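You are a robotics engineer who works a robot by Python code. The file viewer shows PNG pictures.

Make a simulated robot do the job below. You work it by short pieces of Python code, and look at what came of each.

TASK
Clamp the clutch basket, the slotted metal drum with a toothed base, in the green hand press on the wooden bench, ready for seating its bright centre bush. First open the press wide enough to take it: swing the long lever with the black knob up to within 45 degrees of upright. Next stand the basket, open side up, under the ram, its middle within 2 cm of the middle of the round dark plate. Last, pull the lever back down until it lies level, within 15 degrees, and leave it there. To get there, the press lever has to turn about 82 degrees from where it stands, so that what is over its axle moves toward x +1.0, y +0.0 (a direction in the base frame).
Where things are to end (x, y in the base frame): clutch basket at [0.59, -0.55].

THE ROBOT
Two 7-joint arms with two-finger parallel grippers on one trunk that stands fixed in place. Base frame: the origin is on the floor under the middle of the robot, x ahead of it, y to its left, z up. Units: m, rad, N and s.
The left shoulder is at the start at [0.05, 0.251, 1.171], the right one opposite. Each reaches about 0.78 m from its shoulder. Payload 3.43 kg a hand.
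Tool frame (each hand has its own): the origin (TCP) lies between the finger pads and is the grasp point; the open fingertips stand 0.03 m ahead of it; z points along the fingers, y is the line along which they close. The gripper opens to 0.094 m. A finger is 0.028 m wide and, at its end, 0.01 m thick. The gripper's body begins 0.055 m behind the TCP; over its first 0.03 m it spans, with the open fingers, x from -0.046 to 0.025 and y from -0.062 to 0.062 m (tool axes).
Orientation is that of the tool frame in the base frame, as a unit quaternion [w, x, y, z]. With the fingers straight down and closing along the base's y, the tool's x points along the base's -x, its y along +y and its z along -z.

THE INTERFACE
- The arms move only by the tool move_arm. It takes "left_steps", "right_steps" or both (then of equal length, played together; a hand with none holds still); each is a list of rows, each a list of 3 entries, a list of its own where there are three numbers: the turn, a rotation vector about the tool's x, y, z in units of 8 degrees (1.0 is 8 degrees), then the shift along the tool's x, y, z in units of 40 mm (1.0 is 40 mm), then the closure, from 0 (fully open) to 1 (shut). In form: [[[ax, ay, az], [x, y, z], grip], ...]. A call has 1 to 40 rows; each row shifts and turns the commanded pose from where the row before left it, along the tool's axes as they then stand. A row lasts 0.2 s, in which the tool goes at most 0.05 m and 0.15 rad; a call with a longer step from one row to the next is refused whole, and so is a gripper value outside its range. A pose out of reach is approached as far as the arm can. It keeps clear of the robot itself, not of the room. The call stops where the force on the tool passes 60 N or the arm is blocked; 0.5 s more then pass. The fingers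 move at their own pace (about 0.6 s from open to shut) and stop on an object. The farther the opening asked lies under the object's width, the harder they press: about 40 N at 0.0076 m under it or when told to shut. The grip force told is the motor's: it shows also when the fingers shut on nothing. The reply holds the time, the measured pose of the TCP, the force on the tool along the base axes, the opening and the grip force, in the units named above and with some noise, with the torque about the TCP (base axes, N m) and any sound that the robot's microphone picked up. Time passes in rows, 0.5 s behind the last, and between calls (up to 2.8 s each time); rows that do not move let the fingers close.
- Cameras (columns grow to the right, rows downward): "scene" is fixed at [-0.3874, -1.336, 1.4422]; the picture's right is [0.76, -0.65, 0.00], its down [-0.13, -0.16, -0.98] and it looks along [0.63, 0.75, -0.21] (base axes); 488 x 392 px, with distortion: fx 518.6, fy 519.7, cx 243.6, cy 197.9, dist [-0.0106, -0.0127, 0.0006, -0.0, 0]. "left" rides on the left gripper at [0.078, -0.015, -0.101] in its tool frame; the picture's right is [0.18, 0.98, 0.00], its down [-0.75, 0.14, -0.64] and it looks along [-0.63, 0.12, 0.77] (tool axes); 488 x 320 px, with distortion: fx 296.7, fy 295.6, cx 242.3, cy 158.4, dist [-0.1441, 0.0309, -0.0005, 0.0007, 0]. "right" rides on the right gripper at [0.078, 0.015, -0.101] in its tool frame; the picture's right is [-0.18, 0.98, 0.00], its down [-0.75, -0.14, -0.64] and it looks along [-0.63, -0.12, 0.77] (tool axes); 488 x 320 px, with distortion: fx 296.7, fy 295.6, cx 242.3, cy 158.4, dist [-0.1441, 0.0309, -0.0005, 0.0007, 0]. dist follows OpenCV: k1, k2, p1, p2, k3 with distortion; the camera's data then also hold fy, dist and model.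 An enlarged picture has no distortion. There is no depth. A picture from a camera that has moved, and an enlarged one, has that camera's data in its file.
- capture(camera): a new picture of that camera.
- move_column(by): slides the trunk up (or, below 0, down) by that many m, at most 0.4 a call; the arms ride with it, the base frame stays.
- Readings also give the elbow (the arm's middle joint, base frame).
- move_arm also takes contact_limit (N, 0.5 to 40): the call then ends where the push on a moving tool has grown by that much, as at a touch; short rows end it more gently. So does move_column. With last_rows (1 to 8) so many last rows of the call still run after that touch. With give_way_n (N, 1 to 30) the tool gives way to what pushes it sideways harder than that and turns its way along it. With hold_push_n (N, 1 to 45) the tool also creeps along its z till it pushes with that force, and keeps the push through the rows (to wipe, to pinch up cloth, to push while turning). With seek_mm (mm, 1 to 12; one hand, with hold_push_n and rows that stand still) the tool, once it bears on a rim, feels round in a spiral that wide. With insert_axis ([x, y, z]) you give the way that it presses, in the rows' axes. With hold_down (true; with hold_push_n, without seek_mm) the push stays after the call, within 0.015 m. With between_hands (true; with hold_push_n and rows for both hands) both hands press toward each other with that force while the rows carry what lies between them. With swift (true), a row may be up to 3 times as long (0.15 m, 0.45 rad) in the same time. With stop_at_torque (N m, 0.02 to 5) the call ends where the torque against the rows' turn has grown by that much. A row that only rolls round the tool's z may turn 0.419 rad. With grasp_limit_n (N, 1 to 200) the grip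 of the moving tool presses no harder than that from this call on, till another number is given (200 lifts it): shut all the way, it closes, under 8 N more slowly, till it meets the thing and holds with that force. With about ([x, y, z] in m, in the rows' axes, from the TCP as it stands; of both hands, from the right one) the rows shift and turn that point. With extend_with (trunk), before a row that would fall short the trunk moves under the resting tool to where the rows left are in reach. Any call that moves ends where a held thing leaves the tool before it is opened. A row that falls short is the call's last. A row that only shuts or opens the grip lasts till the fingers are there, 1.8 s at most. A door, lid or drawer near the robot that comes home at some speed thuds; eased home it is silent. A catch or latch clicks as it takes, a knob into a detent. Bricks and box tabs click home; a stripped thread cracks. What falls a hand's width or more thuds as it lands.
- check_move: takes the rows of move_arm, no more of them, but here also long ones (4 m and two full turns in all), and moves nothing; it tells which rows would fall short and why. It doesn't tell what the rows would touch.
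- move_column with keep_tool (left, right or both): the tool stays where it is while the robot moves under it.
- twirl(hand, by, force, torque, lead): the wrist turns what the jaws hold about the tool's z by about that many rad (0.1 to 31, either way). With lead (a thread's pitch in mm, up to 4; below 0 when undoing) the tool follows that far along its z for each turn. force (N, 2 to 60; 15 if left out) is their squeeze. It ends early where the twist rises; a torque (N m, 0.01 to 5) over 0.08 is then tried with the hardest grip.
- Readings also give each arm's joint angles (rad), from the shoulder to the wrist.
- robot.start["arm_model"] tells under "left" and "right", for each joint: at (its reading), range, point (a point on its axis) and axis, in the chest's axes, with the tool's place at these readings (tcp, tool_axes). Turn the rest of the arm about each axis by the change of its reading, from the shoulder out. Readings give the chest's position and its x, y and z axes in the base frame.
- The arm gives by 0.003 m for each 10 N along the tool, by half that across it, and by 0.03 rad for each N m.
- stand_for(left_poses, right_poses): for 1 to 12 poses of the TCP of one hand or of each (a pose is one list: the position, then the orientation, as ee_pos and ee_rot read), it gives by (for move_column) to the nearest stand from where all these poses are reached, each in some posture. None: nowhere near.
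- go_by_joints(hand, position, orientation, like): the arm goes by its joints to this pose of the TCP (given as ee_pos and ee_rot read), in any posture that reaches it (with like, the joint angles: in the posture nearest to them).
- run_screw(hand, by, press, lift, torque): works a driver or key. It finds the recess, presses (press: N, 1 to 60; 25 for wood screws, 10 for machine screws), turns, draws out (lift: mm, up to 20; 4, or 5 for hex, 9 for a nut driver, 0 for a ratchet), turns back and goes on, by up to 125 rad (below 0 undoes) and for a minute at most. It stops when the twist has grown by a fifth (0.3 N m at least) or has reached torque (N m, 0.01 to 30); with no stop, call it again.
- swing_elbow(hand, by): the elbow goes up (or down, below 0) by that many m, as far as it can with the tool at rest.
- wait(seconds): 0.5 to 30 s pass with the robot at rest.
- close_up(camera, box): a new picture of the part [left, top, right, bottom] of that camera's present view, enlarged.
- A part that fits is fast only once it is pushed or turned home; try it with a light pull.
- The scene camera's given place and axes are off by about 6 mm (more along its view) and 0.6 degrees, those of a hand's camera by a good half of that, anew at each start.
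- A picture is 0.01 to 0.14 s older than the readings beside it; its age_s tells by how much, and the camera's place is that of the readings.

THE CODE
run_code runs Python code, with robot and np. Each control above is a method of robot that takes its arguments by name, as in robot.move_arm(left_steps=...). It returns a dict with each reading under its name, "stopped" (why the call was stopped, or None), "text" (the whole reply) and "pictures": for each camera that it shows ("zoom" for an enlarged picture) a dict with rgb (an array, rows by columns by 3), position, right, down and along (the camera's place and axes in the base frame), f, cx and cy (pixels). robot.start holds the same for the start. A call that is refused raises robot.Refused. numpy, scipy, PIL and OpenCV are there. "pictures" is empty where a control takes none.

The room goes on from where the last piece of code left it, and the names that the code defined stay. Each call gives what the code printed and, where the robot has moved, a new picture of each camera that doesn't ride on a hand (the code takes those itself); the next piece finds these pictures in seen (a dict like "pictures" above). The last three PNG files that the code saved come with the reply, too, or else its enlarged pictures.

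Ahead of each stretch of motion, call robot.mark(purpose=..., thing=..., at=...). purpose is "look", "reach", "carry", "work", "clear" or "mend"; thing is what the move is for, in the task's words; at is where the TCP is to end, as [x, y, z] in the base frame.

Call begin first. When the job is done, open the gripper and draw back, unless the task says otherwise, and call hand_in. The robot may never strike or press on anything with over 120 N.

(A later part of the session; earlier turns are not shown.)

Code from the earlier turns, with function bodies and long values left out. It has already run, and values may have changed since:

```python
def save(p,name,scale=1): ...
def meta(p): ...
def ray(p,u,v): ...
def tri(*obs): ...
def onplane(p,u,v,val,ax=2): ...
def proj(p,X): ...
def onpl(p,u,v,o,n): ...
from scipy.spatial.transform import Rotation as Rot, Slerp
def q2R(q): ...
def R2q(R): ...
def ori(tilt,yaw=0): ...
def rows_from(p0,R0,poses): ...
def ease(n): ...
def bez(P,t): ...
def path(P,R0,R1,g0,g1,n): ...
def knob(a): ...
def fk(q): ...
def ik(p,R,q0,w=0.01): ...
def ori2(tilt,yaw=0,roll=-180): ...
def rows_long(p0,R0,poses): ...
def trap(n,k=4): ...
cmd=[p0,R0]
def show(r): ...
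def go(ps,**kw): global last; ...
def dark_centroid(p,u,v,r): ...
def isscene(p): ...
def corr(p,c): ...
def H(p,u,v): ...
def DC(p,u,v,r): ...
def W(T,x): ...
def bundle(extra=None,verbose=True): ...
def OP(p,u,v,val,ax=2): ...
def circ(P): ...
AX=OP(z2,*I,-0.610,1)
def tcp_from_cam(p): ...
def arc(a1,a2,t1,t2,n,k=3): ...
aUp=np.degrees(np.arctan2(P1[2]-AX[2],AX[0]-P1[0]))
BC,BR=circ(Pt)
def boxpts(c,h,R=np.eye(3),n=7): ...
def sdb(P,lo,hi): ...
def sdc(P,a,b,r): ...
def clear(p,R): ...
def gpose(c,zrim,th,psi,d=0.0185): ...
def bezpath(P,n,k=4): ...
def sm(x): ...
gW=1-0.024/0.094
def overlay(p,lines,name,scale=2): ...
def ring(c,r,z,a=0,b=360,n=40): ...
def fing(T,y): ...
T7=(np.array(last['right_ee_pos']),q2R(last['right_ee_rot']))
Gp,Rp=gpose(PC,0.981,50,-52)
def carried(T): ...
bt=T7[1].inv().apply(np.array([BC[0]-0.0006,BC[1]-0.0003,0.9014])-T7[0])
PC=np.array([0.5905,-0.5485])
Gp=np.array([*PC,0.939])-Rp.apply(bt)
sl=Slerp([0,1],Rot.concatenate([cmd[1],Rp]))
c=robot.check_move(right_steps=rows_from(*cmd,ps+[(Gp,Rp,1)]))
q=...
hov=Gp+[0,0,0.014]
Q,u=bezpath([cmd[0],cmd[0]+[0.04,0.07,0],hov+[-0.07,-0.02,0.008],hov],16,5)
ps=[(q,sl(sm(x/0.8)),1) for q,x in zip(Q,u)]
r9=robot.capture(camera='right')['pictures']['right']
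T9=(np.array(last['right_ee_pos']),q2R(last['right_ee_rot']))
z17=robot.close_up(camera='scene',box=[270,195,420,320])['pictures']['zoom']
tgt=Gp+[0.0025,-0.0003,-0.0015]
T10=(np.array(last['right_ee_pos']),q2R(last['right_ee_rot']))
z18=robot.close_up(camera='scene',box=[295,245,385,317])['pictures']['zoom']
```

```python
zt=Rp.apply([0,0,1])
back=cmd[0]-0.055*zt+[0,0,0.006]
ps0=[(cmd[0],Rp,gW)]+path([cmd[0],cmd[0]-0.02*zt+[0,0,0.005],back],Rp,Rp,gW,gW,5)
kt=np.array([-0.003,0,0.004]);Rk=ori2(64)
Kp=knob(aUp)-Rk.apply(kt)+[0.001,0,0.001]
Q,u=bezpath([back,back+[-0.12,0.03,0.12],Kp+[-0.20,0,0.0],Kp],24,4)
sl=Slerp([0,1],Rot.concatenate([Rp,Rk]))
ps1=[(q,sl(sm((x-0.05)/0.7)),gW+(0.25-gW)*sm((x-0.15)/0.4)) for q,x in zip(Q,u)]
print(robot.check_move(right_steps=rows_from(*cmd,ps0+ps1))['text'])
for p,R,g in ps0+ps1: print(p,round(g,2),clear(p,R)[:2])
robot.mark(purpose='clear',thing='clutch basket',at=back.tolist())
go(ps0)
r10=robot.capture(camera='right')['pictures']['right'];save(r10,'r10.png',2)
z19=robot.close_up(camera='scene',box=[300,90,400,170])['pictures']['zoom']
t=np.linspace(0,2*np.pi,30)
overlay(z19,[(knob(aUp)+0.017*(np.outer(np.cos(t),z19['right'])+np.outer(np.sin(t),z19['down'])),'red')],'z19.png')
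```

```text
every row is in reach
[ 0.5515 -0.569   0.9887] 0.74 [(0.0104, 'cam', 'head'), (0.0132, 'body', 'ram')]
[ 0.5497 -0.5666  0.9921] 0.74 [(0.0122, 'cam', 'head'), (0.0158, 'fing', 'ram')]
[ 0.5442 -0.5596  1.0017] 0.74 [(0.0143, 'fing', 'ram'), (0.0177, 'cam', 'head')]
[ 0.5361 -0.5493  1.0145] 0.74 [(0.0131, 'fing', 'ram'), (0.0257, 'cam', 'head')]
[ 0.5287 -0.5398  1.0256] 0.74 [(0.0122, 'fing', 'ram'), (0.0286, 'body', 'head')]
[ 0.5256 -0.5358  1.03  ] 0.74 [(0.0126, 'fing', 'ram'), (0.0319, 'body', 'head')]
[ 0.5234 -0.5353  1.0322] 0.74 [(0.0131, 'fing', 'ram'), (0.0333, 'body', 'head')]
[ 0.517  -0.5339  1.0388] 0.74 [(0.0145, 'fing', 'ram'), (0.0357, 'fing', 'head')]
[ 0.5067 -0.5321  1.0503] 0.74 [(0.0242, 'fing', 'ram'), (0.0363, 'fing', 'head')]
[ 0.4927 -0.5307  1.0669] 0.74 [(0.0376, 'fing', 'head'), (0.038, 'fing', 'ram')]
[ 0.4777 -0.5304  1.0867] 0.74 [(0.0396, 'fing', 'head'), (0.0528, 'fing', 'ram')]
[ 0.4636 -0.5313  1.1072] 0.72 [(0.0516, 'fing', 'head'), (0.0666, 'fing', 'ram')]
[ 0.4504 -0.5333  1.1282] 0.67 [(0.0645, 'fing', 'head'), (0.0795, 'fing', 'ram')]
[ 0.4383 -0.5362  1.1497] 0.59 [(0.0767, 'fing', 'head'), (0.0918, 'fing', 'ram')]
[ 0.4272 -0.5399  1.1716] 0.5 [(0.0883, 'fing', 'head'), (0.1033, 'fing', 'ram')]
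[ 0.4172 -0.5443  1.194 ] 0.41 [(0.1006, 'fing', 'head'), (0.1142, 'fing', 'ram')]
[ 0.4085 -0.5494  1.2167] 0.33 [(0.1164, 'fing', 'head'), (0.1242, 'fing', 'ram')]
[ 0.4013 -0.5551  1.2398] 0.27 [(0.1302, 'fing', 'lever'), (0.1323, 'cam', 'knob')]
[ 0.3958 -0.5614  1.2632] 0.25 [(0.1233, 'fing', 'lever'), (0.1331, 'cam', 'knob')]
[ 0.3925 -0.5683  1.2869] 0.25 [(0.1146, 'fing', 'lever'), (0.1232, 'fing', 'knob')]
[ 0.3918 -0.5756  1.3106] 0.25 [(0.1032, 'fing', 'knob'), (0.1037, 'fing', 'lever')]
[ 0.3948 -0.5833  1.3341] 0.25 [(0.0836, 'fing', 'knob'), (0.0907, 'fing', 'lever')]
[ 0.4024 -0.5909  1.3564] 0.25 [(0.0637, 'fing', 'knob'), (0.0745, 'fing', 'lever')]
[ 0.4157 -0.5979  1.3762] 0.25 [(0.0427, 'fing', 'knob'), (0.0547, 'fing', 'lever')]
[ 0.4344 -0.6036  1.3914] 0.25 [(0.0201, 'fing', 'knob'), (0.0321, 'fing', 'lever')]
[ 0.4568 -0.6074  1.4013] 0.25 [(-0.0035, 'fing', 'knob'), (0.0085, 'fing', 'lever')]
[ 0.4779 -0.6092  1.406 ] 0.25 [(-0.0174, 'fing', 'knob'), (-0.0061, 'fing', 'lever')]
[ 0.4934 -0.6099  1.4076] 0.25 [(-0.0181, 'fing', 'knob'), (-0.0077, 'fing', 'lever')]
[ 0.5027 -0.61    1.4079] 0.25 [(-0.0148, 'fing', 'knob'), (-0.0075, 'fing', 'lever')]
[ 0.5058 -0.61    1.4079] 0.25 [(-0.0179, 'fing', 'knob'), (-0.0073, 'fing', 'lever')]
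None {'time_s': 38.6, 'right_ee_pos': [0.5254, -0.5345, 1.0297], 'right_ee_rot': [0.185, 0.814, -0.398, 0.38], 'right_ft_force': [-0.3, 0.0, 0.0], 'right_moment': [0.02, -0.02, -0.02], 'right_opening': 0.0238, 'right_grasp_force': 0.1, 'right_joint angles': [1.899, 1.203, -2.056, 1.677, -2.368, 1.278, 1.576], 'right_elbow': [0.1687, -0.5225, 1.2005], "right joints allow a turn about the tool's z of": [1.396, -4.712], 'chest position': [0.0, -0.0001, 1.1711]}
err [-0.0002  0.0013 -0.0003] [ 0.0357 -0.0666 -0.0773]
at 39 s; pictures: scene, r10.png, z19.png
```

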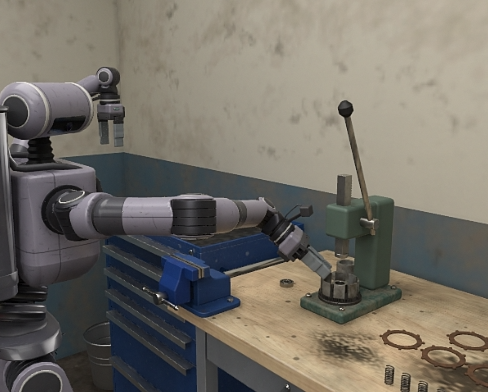

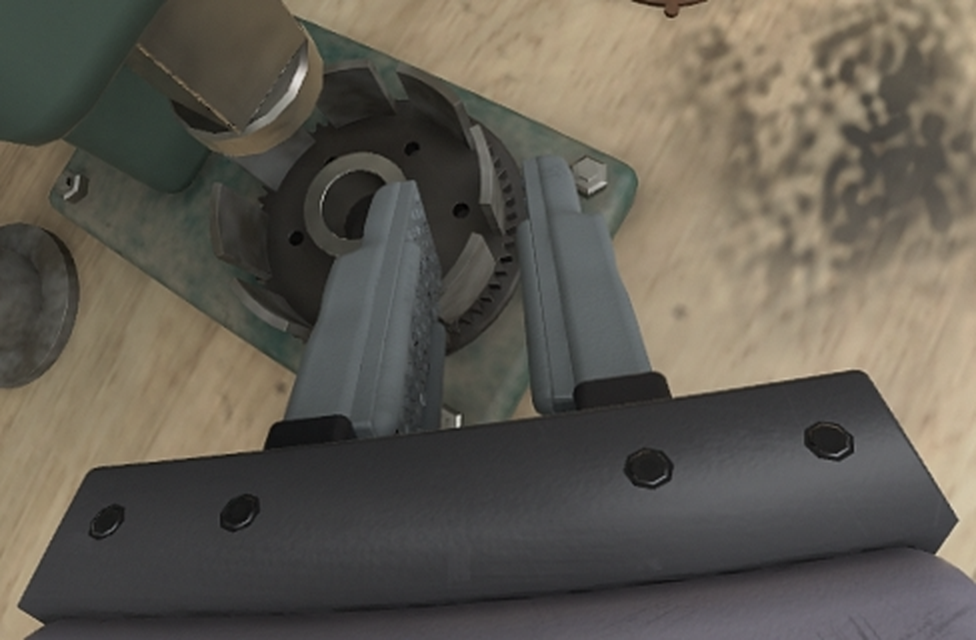

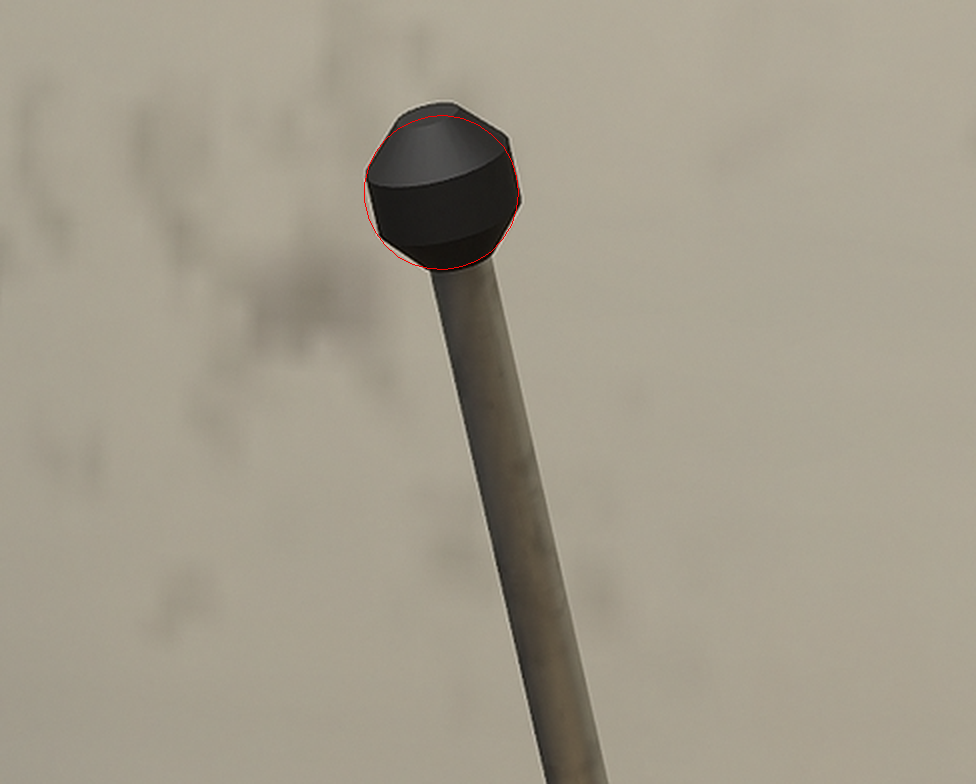

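```python
L=0.2952
Kp=knob(aUp)-Rk.apply(kt)+[0.002,0,0.001]
Q,u=bezpath([back,back+[-0.12,0.02,0.12],Kp+[-0.20,-0.005,0.0],Kp],24,4)
ps1=[(q,sl(sm((x-0.05)/0.7)),gW+(0.2-gW)*sm((x-0.15)/0.4)) for q,x in zip(Q,u)]
c=robot.check_move(right_steps=rows_from(*cmd,ps1));print(c['text'])
if c['text'].startswith('every'):
    robot.mark(purpose='reach',thing='black knob of the press lever',at=Kp.tolist())
    r=go(ps1)
    if not r['stopped'] and np.linalg.norm(np.array(r['right_ee_pos'])-Kp)<0.006:
        go([(Kp,Rk,1)])
    T11=(np.array(last['right_ee_pos']),q2R(last['right_ee_rot']));print(T11[1].inv().apply(knob(aUp)-T11[0]))
    r11=robot.capture(camera='right')['pictures']['right'];save(r11,'r11.png',2)
    z20=robot.close_up(camera='scene',box=[295,245,385,317])['pictures']['zoom'];save(z20,'z20.png',2)
```

```text
every row is in reach
None {'time_s': 43.8, 'right_ee_pos': [0.5049, -0.6088, 1.4081], 'right_ee_rot': [0.0, 0.848, 0.002, 0.531], 'right_ft_force': [0.6, -0.3, 0.1], 'right_moment': [-0.04, 0.0, -0.01], 'right_opening': 0.0764, 'right_grasp_force': 0.1, 'right_joint angles': [2.405, 1.075, -1.553, 0.771, -1.496, 1.312, -0.316], 'right_elbow': [0.1563, -0.5017, 1.2856], "right joints allow a turn about the tool's z of": [3.316, -2.618], 'chest position': [-0.0001, 0.0, 1.1707]}
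err [-0.0016  0.0012 -0.0005] [-0.1214 -0.1079  0.1943]
None {'time_s': 44.8, 'right_ee_pos': [0.5053, -0.6108, 1.4074], 'right_ee_rot': [0.001, 0.848, 0.001, 0.53], 'right_ft_force': [-0.3, -3.1, 0.3], 'right_mean force': [0.04, -0.75, 0.26], 'right_moment': [-0.08, -0.04, -0.08], 'right_opening': 0.0319, 'right_grasp_force': 40.2, 'right_joint angles': [2.405, 1.077, -1.553, 0.771, -1.499, 1.312, -0.318], 'right_elbow': [0.1565, -0.5027, 1.2907], "right joints allow a turn about the tool's z of": [3.316, -2.618], 'chest position': [-0.0002, -0.0004, 1.1707]}
err [-0.0012 -0.0008 -0.0012] [-0.1579 -0.0108  0.0365]
[-0.0031 -0.0008  0.0032]
at 45 s; pictures: scene, r11.png, z20.png
```

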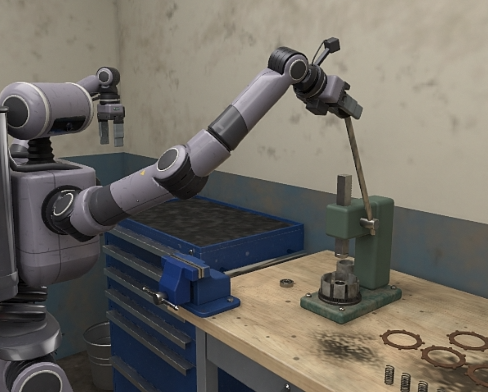

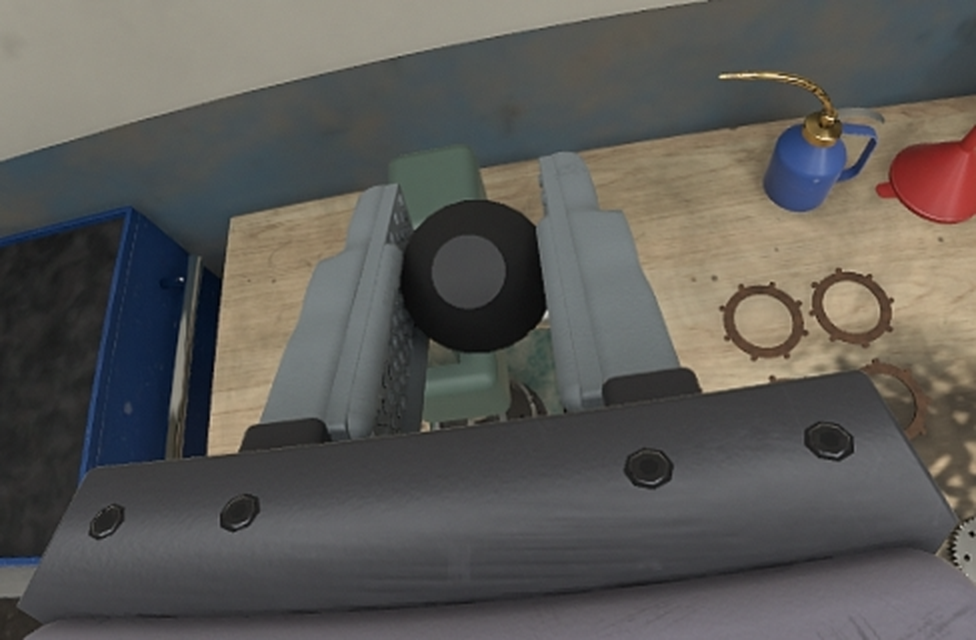

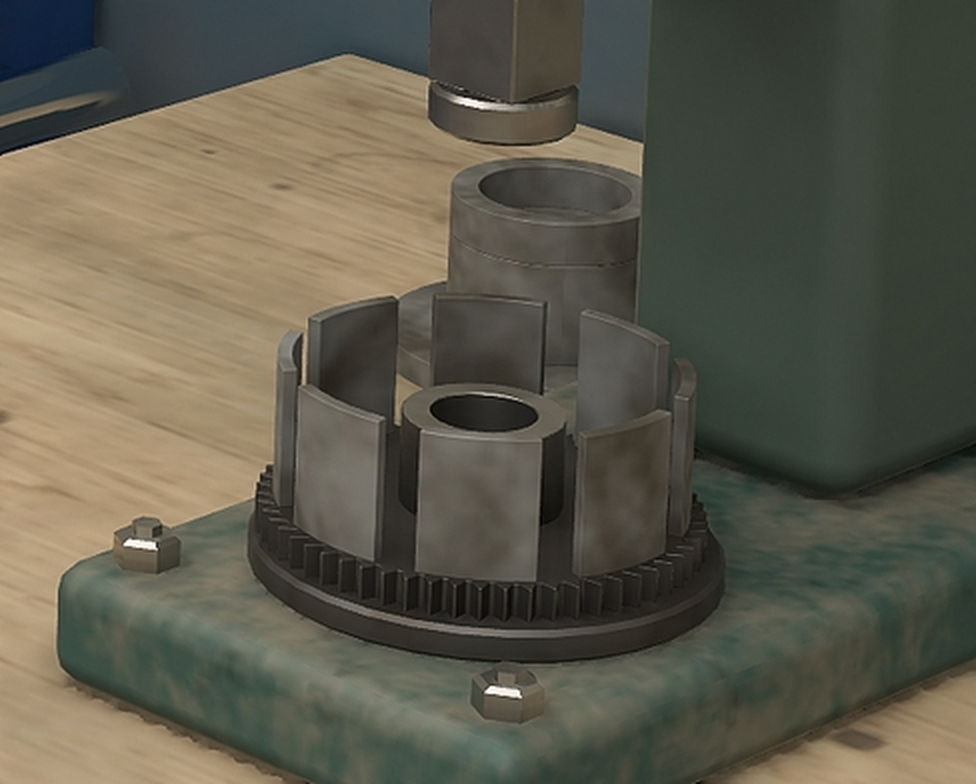

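```python
print('bush',OP(z20,484,411,0.9686))
sag=np.array([0.0015,0,0.0012])
ps=arc(aUp,-1.2,64,66,22,4)
c=robot.check_move(right_steps=rows_from(*cmd,ps));print(c['text'])
if c['text'].startswith('every'):
    robot.mark(purpose='work',thing='press lever',at=ps[-1][0].tolist())
    go(ps)
    r12=robot.capture(camera='right')['pictures']['right'];save(r12,'r12.png',2)
    z21=robot.close_up(camera='scene',box=[250,185,410,315])['pictures']['zoom'];overlay(z21,[([AX,knob(0)],'red')],'z21.png')
```

```text
bush [ 0.5925 -0.5455  0.9686]
every row is in reach
None {'time_s': 49.5, 'right_ee_pos': [0.3226, -0.6108, 1.1282], 'right_ee_rot': [-0.002, 0.839, -0.001, 0.544], 'right_ft_force': [-4.4, -1.0, 1.1], 'right_moment': [0.05, -0.06, 0.01], 'right_opening': 0.0319, 'right_grasp_force': 40.3, 'right_joint angles': [2.466, 2.244, -1.756, 1.895, -1.534, 1.157, -0.368], 'right_elbow': [-0.0536, -0.4962, 1.0361], "right joints allow a turn about the tool's z of": [3.316, -2.618], 'chest position': [-0.0007, 0.0001, 1.1703]}
err [-0.0027 -0.0008 -0.0023] [0.2546 0.082  0.0287]
at 49 s; pictures: scene, r12.png, z21.png
```

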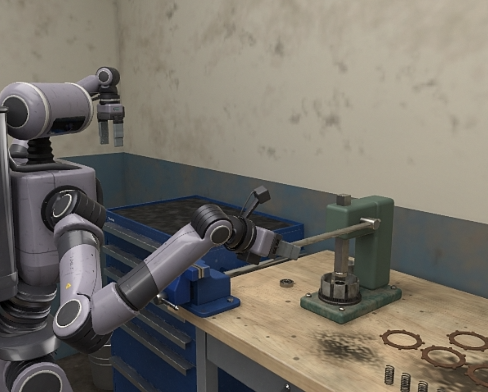

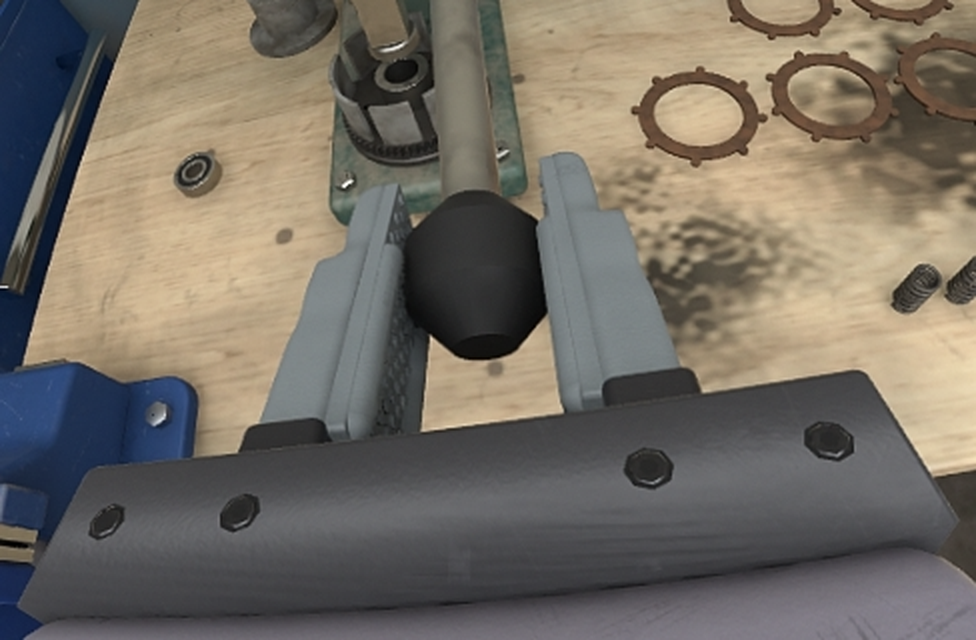

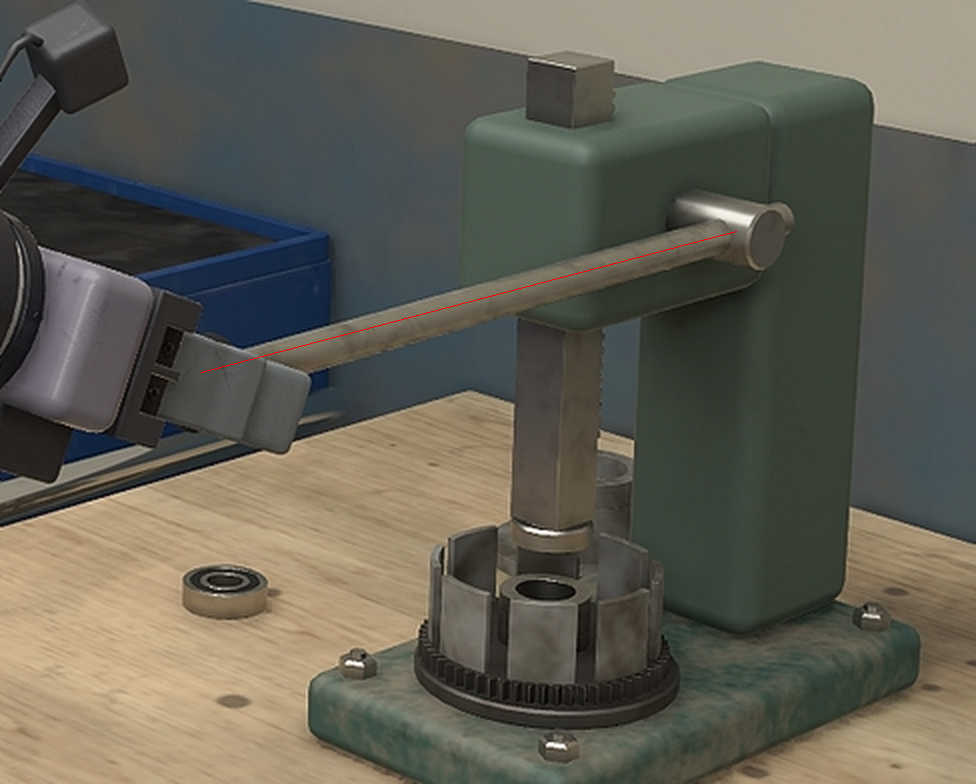

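```python
end=cmd[0]+np.array([-0.10,0,0.06])
ps=[(cmd[0],cmd[1],0)]+path([cmd[0],cmd[0]+[-0.05,0,0.02],end],cmd[1],cmd[1],0,0,7)
c=robot.check_move(right_steps=rows_from(*cmd,ps));print(c['text'])
if c['text'].startswith('every'):
    robot.mark(purpose='clear',thing='press lever',at=end.tolist())
    go(ps)
r13=robot.capture(camera='right')['pictures']['right'];save(r13,'r13.png',2)
rg=robot.close_up(camera='right',box=[150,5,270,85])['pictures']['zoom'];save(rg,'rg.png',2)
z22=robot.close_up(camera='scene',box=[250,185,410,315])['pictures']['zoom'];overlay(z22,[([AX,knob(0)],'red')],'z22.png')
```

```text
every row is in reach
None {'time_s': 53.1, 'right_ee_pos': [0.2243, -0.6102, 1.1871], 'right_ee_rot': [-0.002, 0.838, -0.002, 0.545], 'right_ft_force': [-0.5, -0.8, 0.0], 'right_moment': [0.02, -0.02, 0.01], 'right_opening': 0.0935, 'right_grasp_force': 0.0, 'right_joint angles': [2.407, 2.299, -1.354, 1.908, -1.379, 1.482, -0.374], 'right_elbow': [-0.0773, -0.4856, 1.0375], "right joints allow a turn about the tool's z of": [3.491, -2.618], 'chest position': [0.0002, 0.0005, 1.17]}
err [-0.001  -0.0002 -0.0034] [ 0.3171 -0.0766 -0.0674]
at 53 s; pictures: scene, r13.png, rg.png, z22.png
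```

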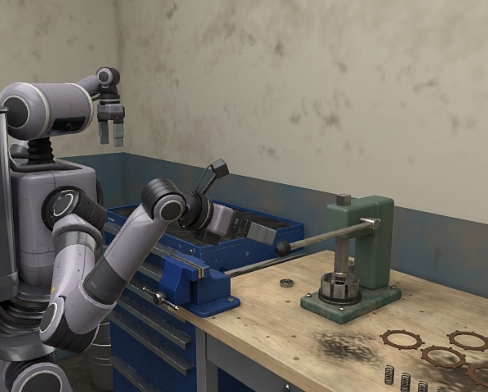

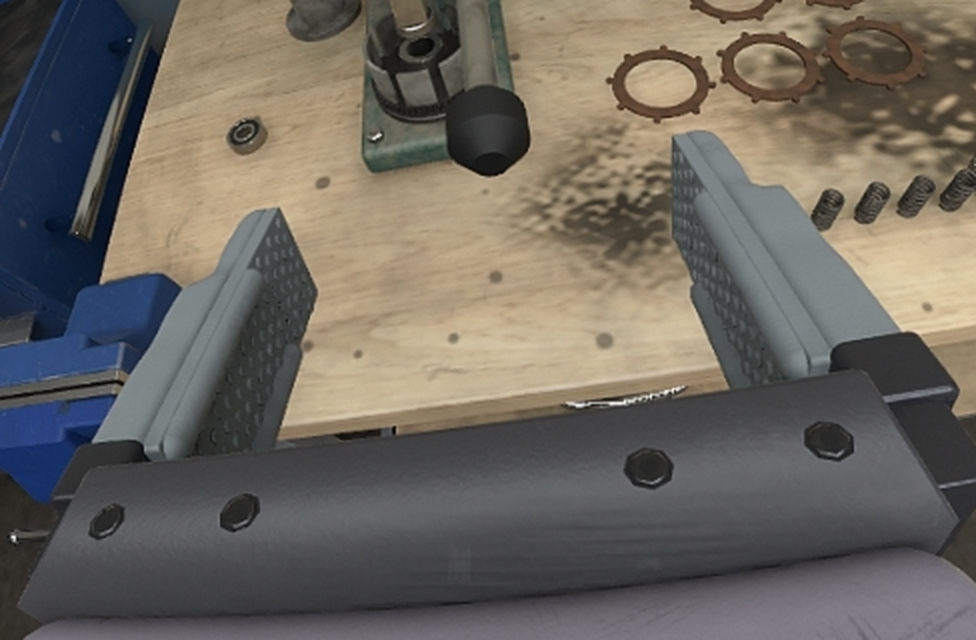

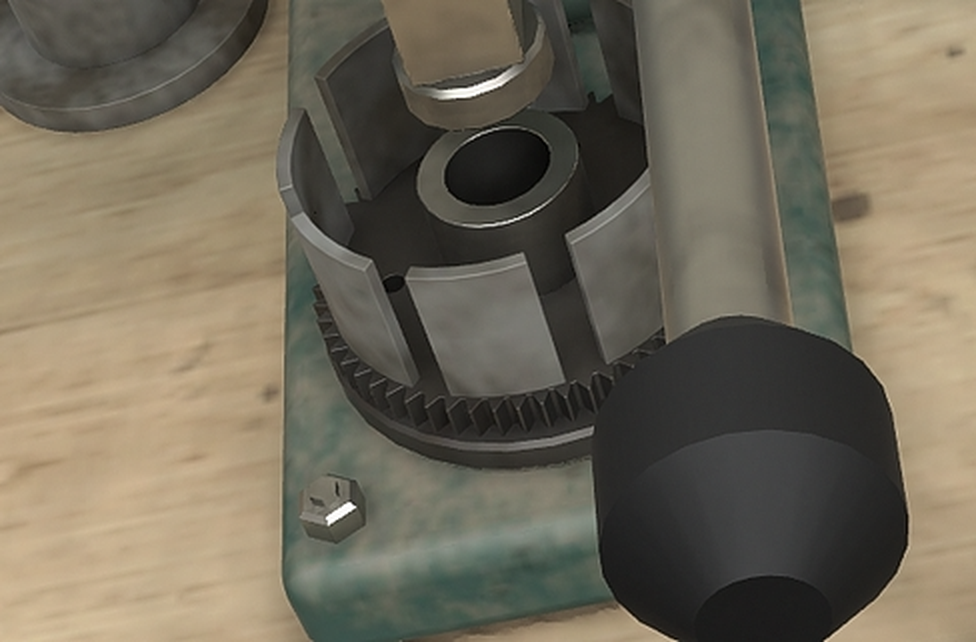

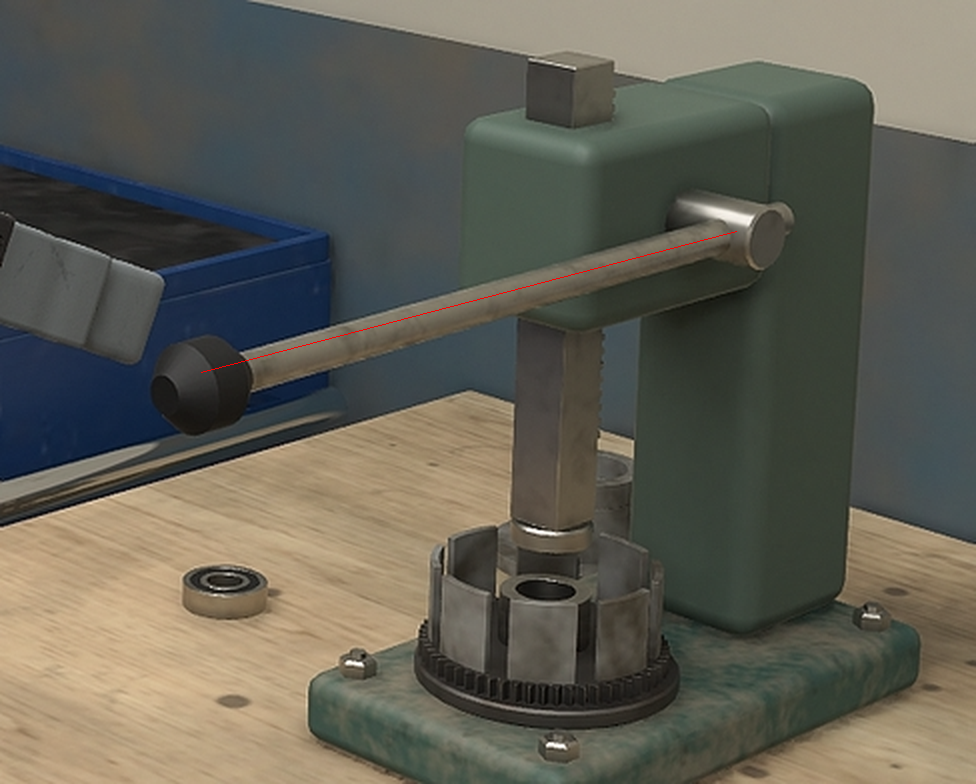

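```python
Kf=OP(z22,202,385,-0.610,1);print('lever',np.degrees(np.arctan2(Kf[2]-AX[2],AX[0]-Kf[0])))
B=OP(rg,498,168,0.9686);print('bush',B,np.linalg.norm(B[:2]-PC),'ram tip',OP(z22,552,538,-0.549,1))
```

```text
lever -0.9068231868480753
bush [ 0.5908 -0.5451  0.9686] 0.003383265829673487 ram tip [ 0.5909 -0.549   0.9925]
at 53 s; pictures: none, as the robot has not moved
```

Request:
hand_in()

```text
Handed in.
```

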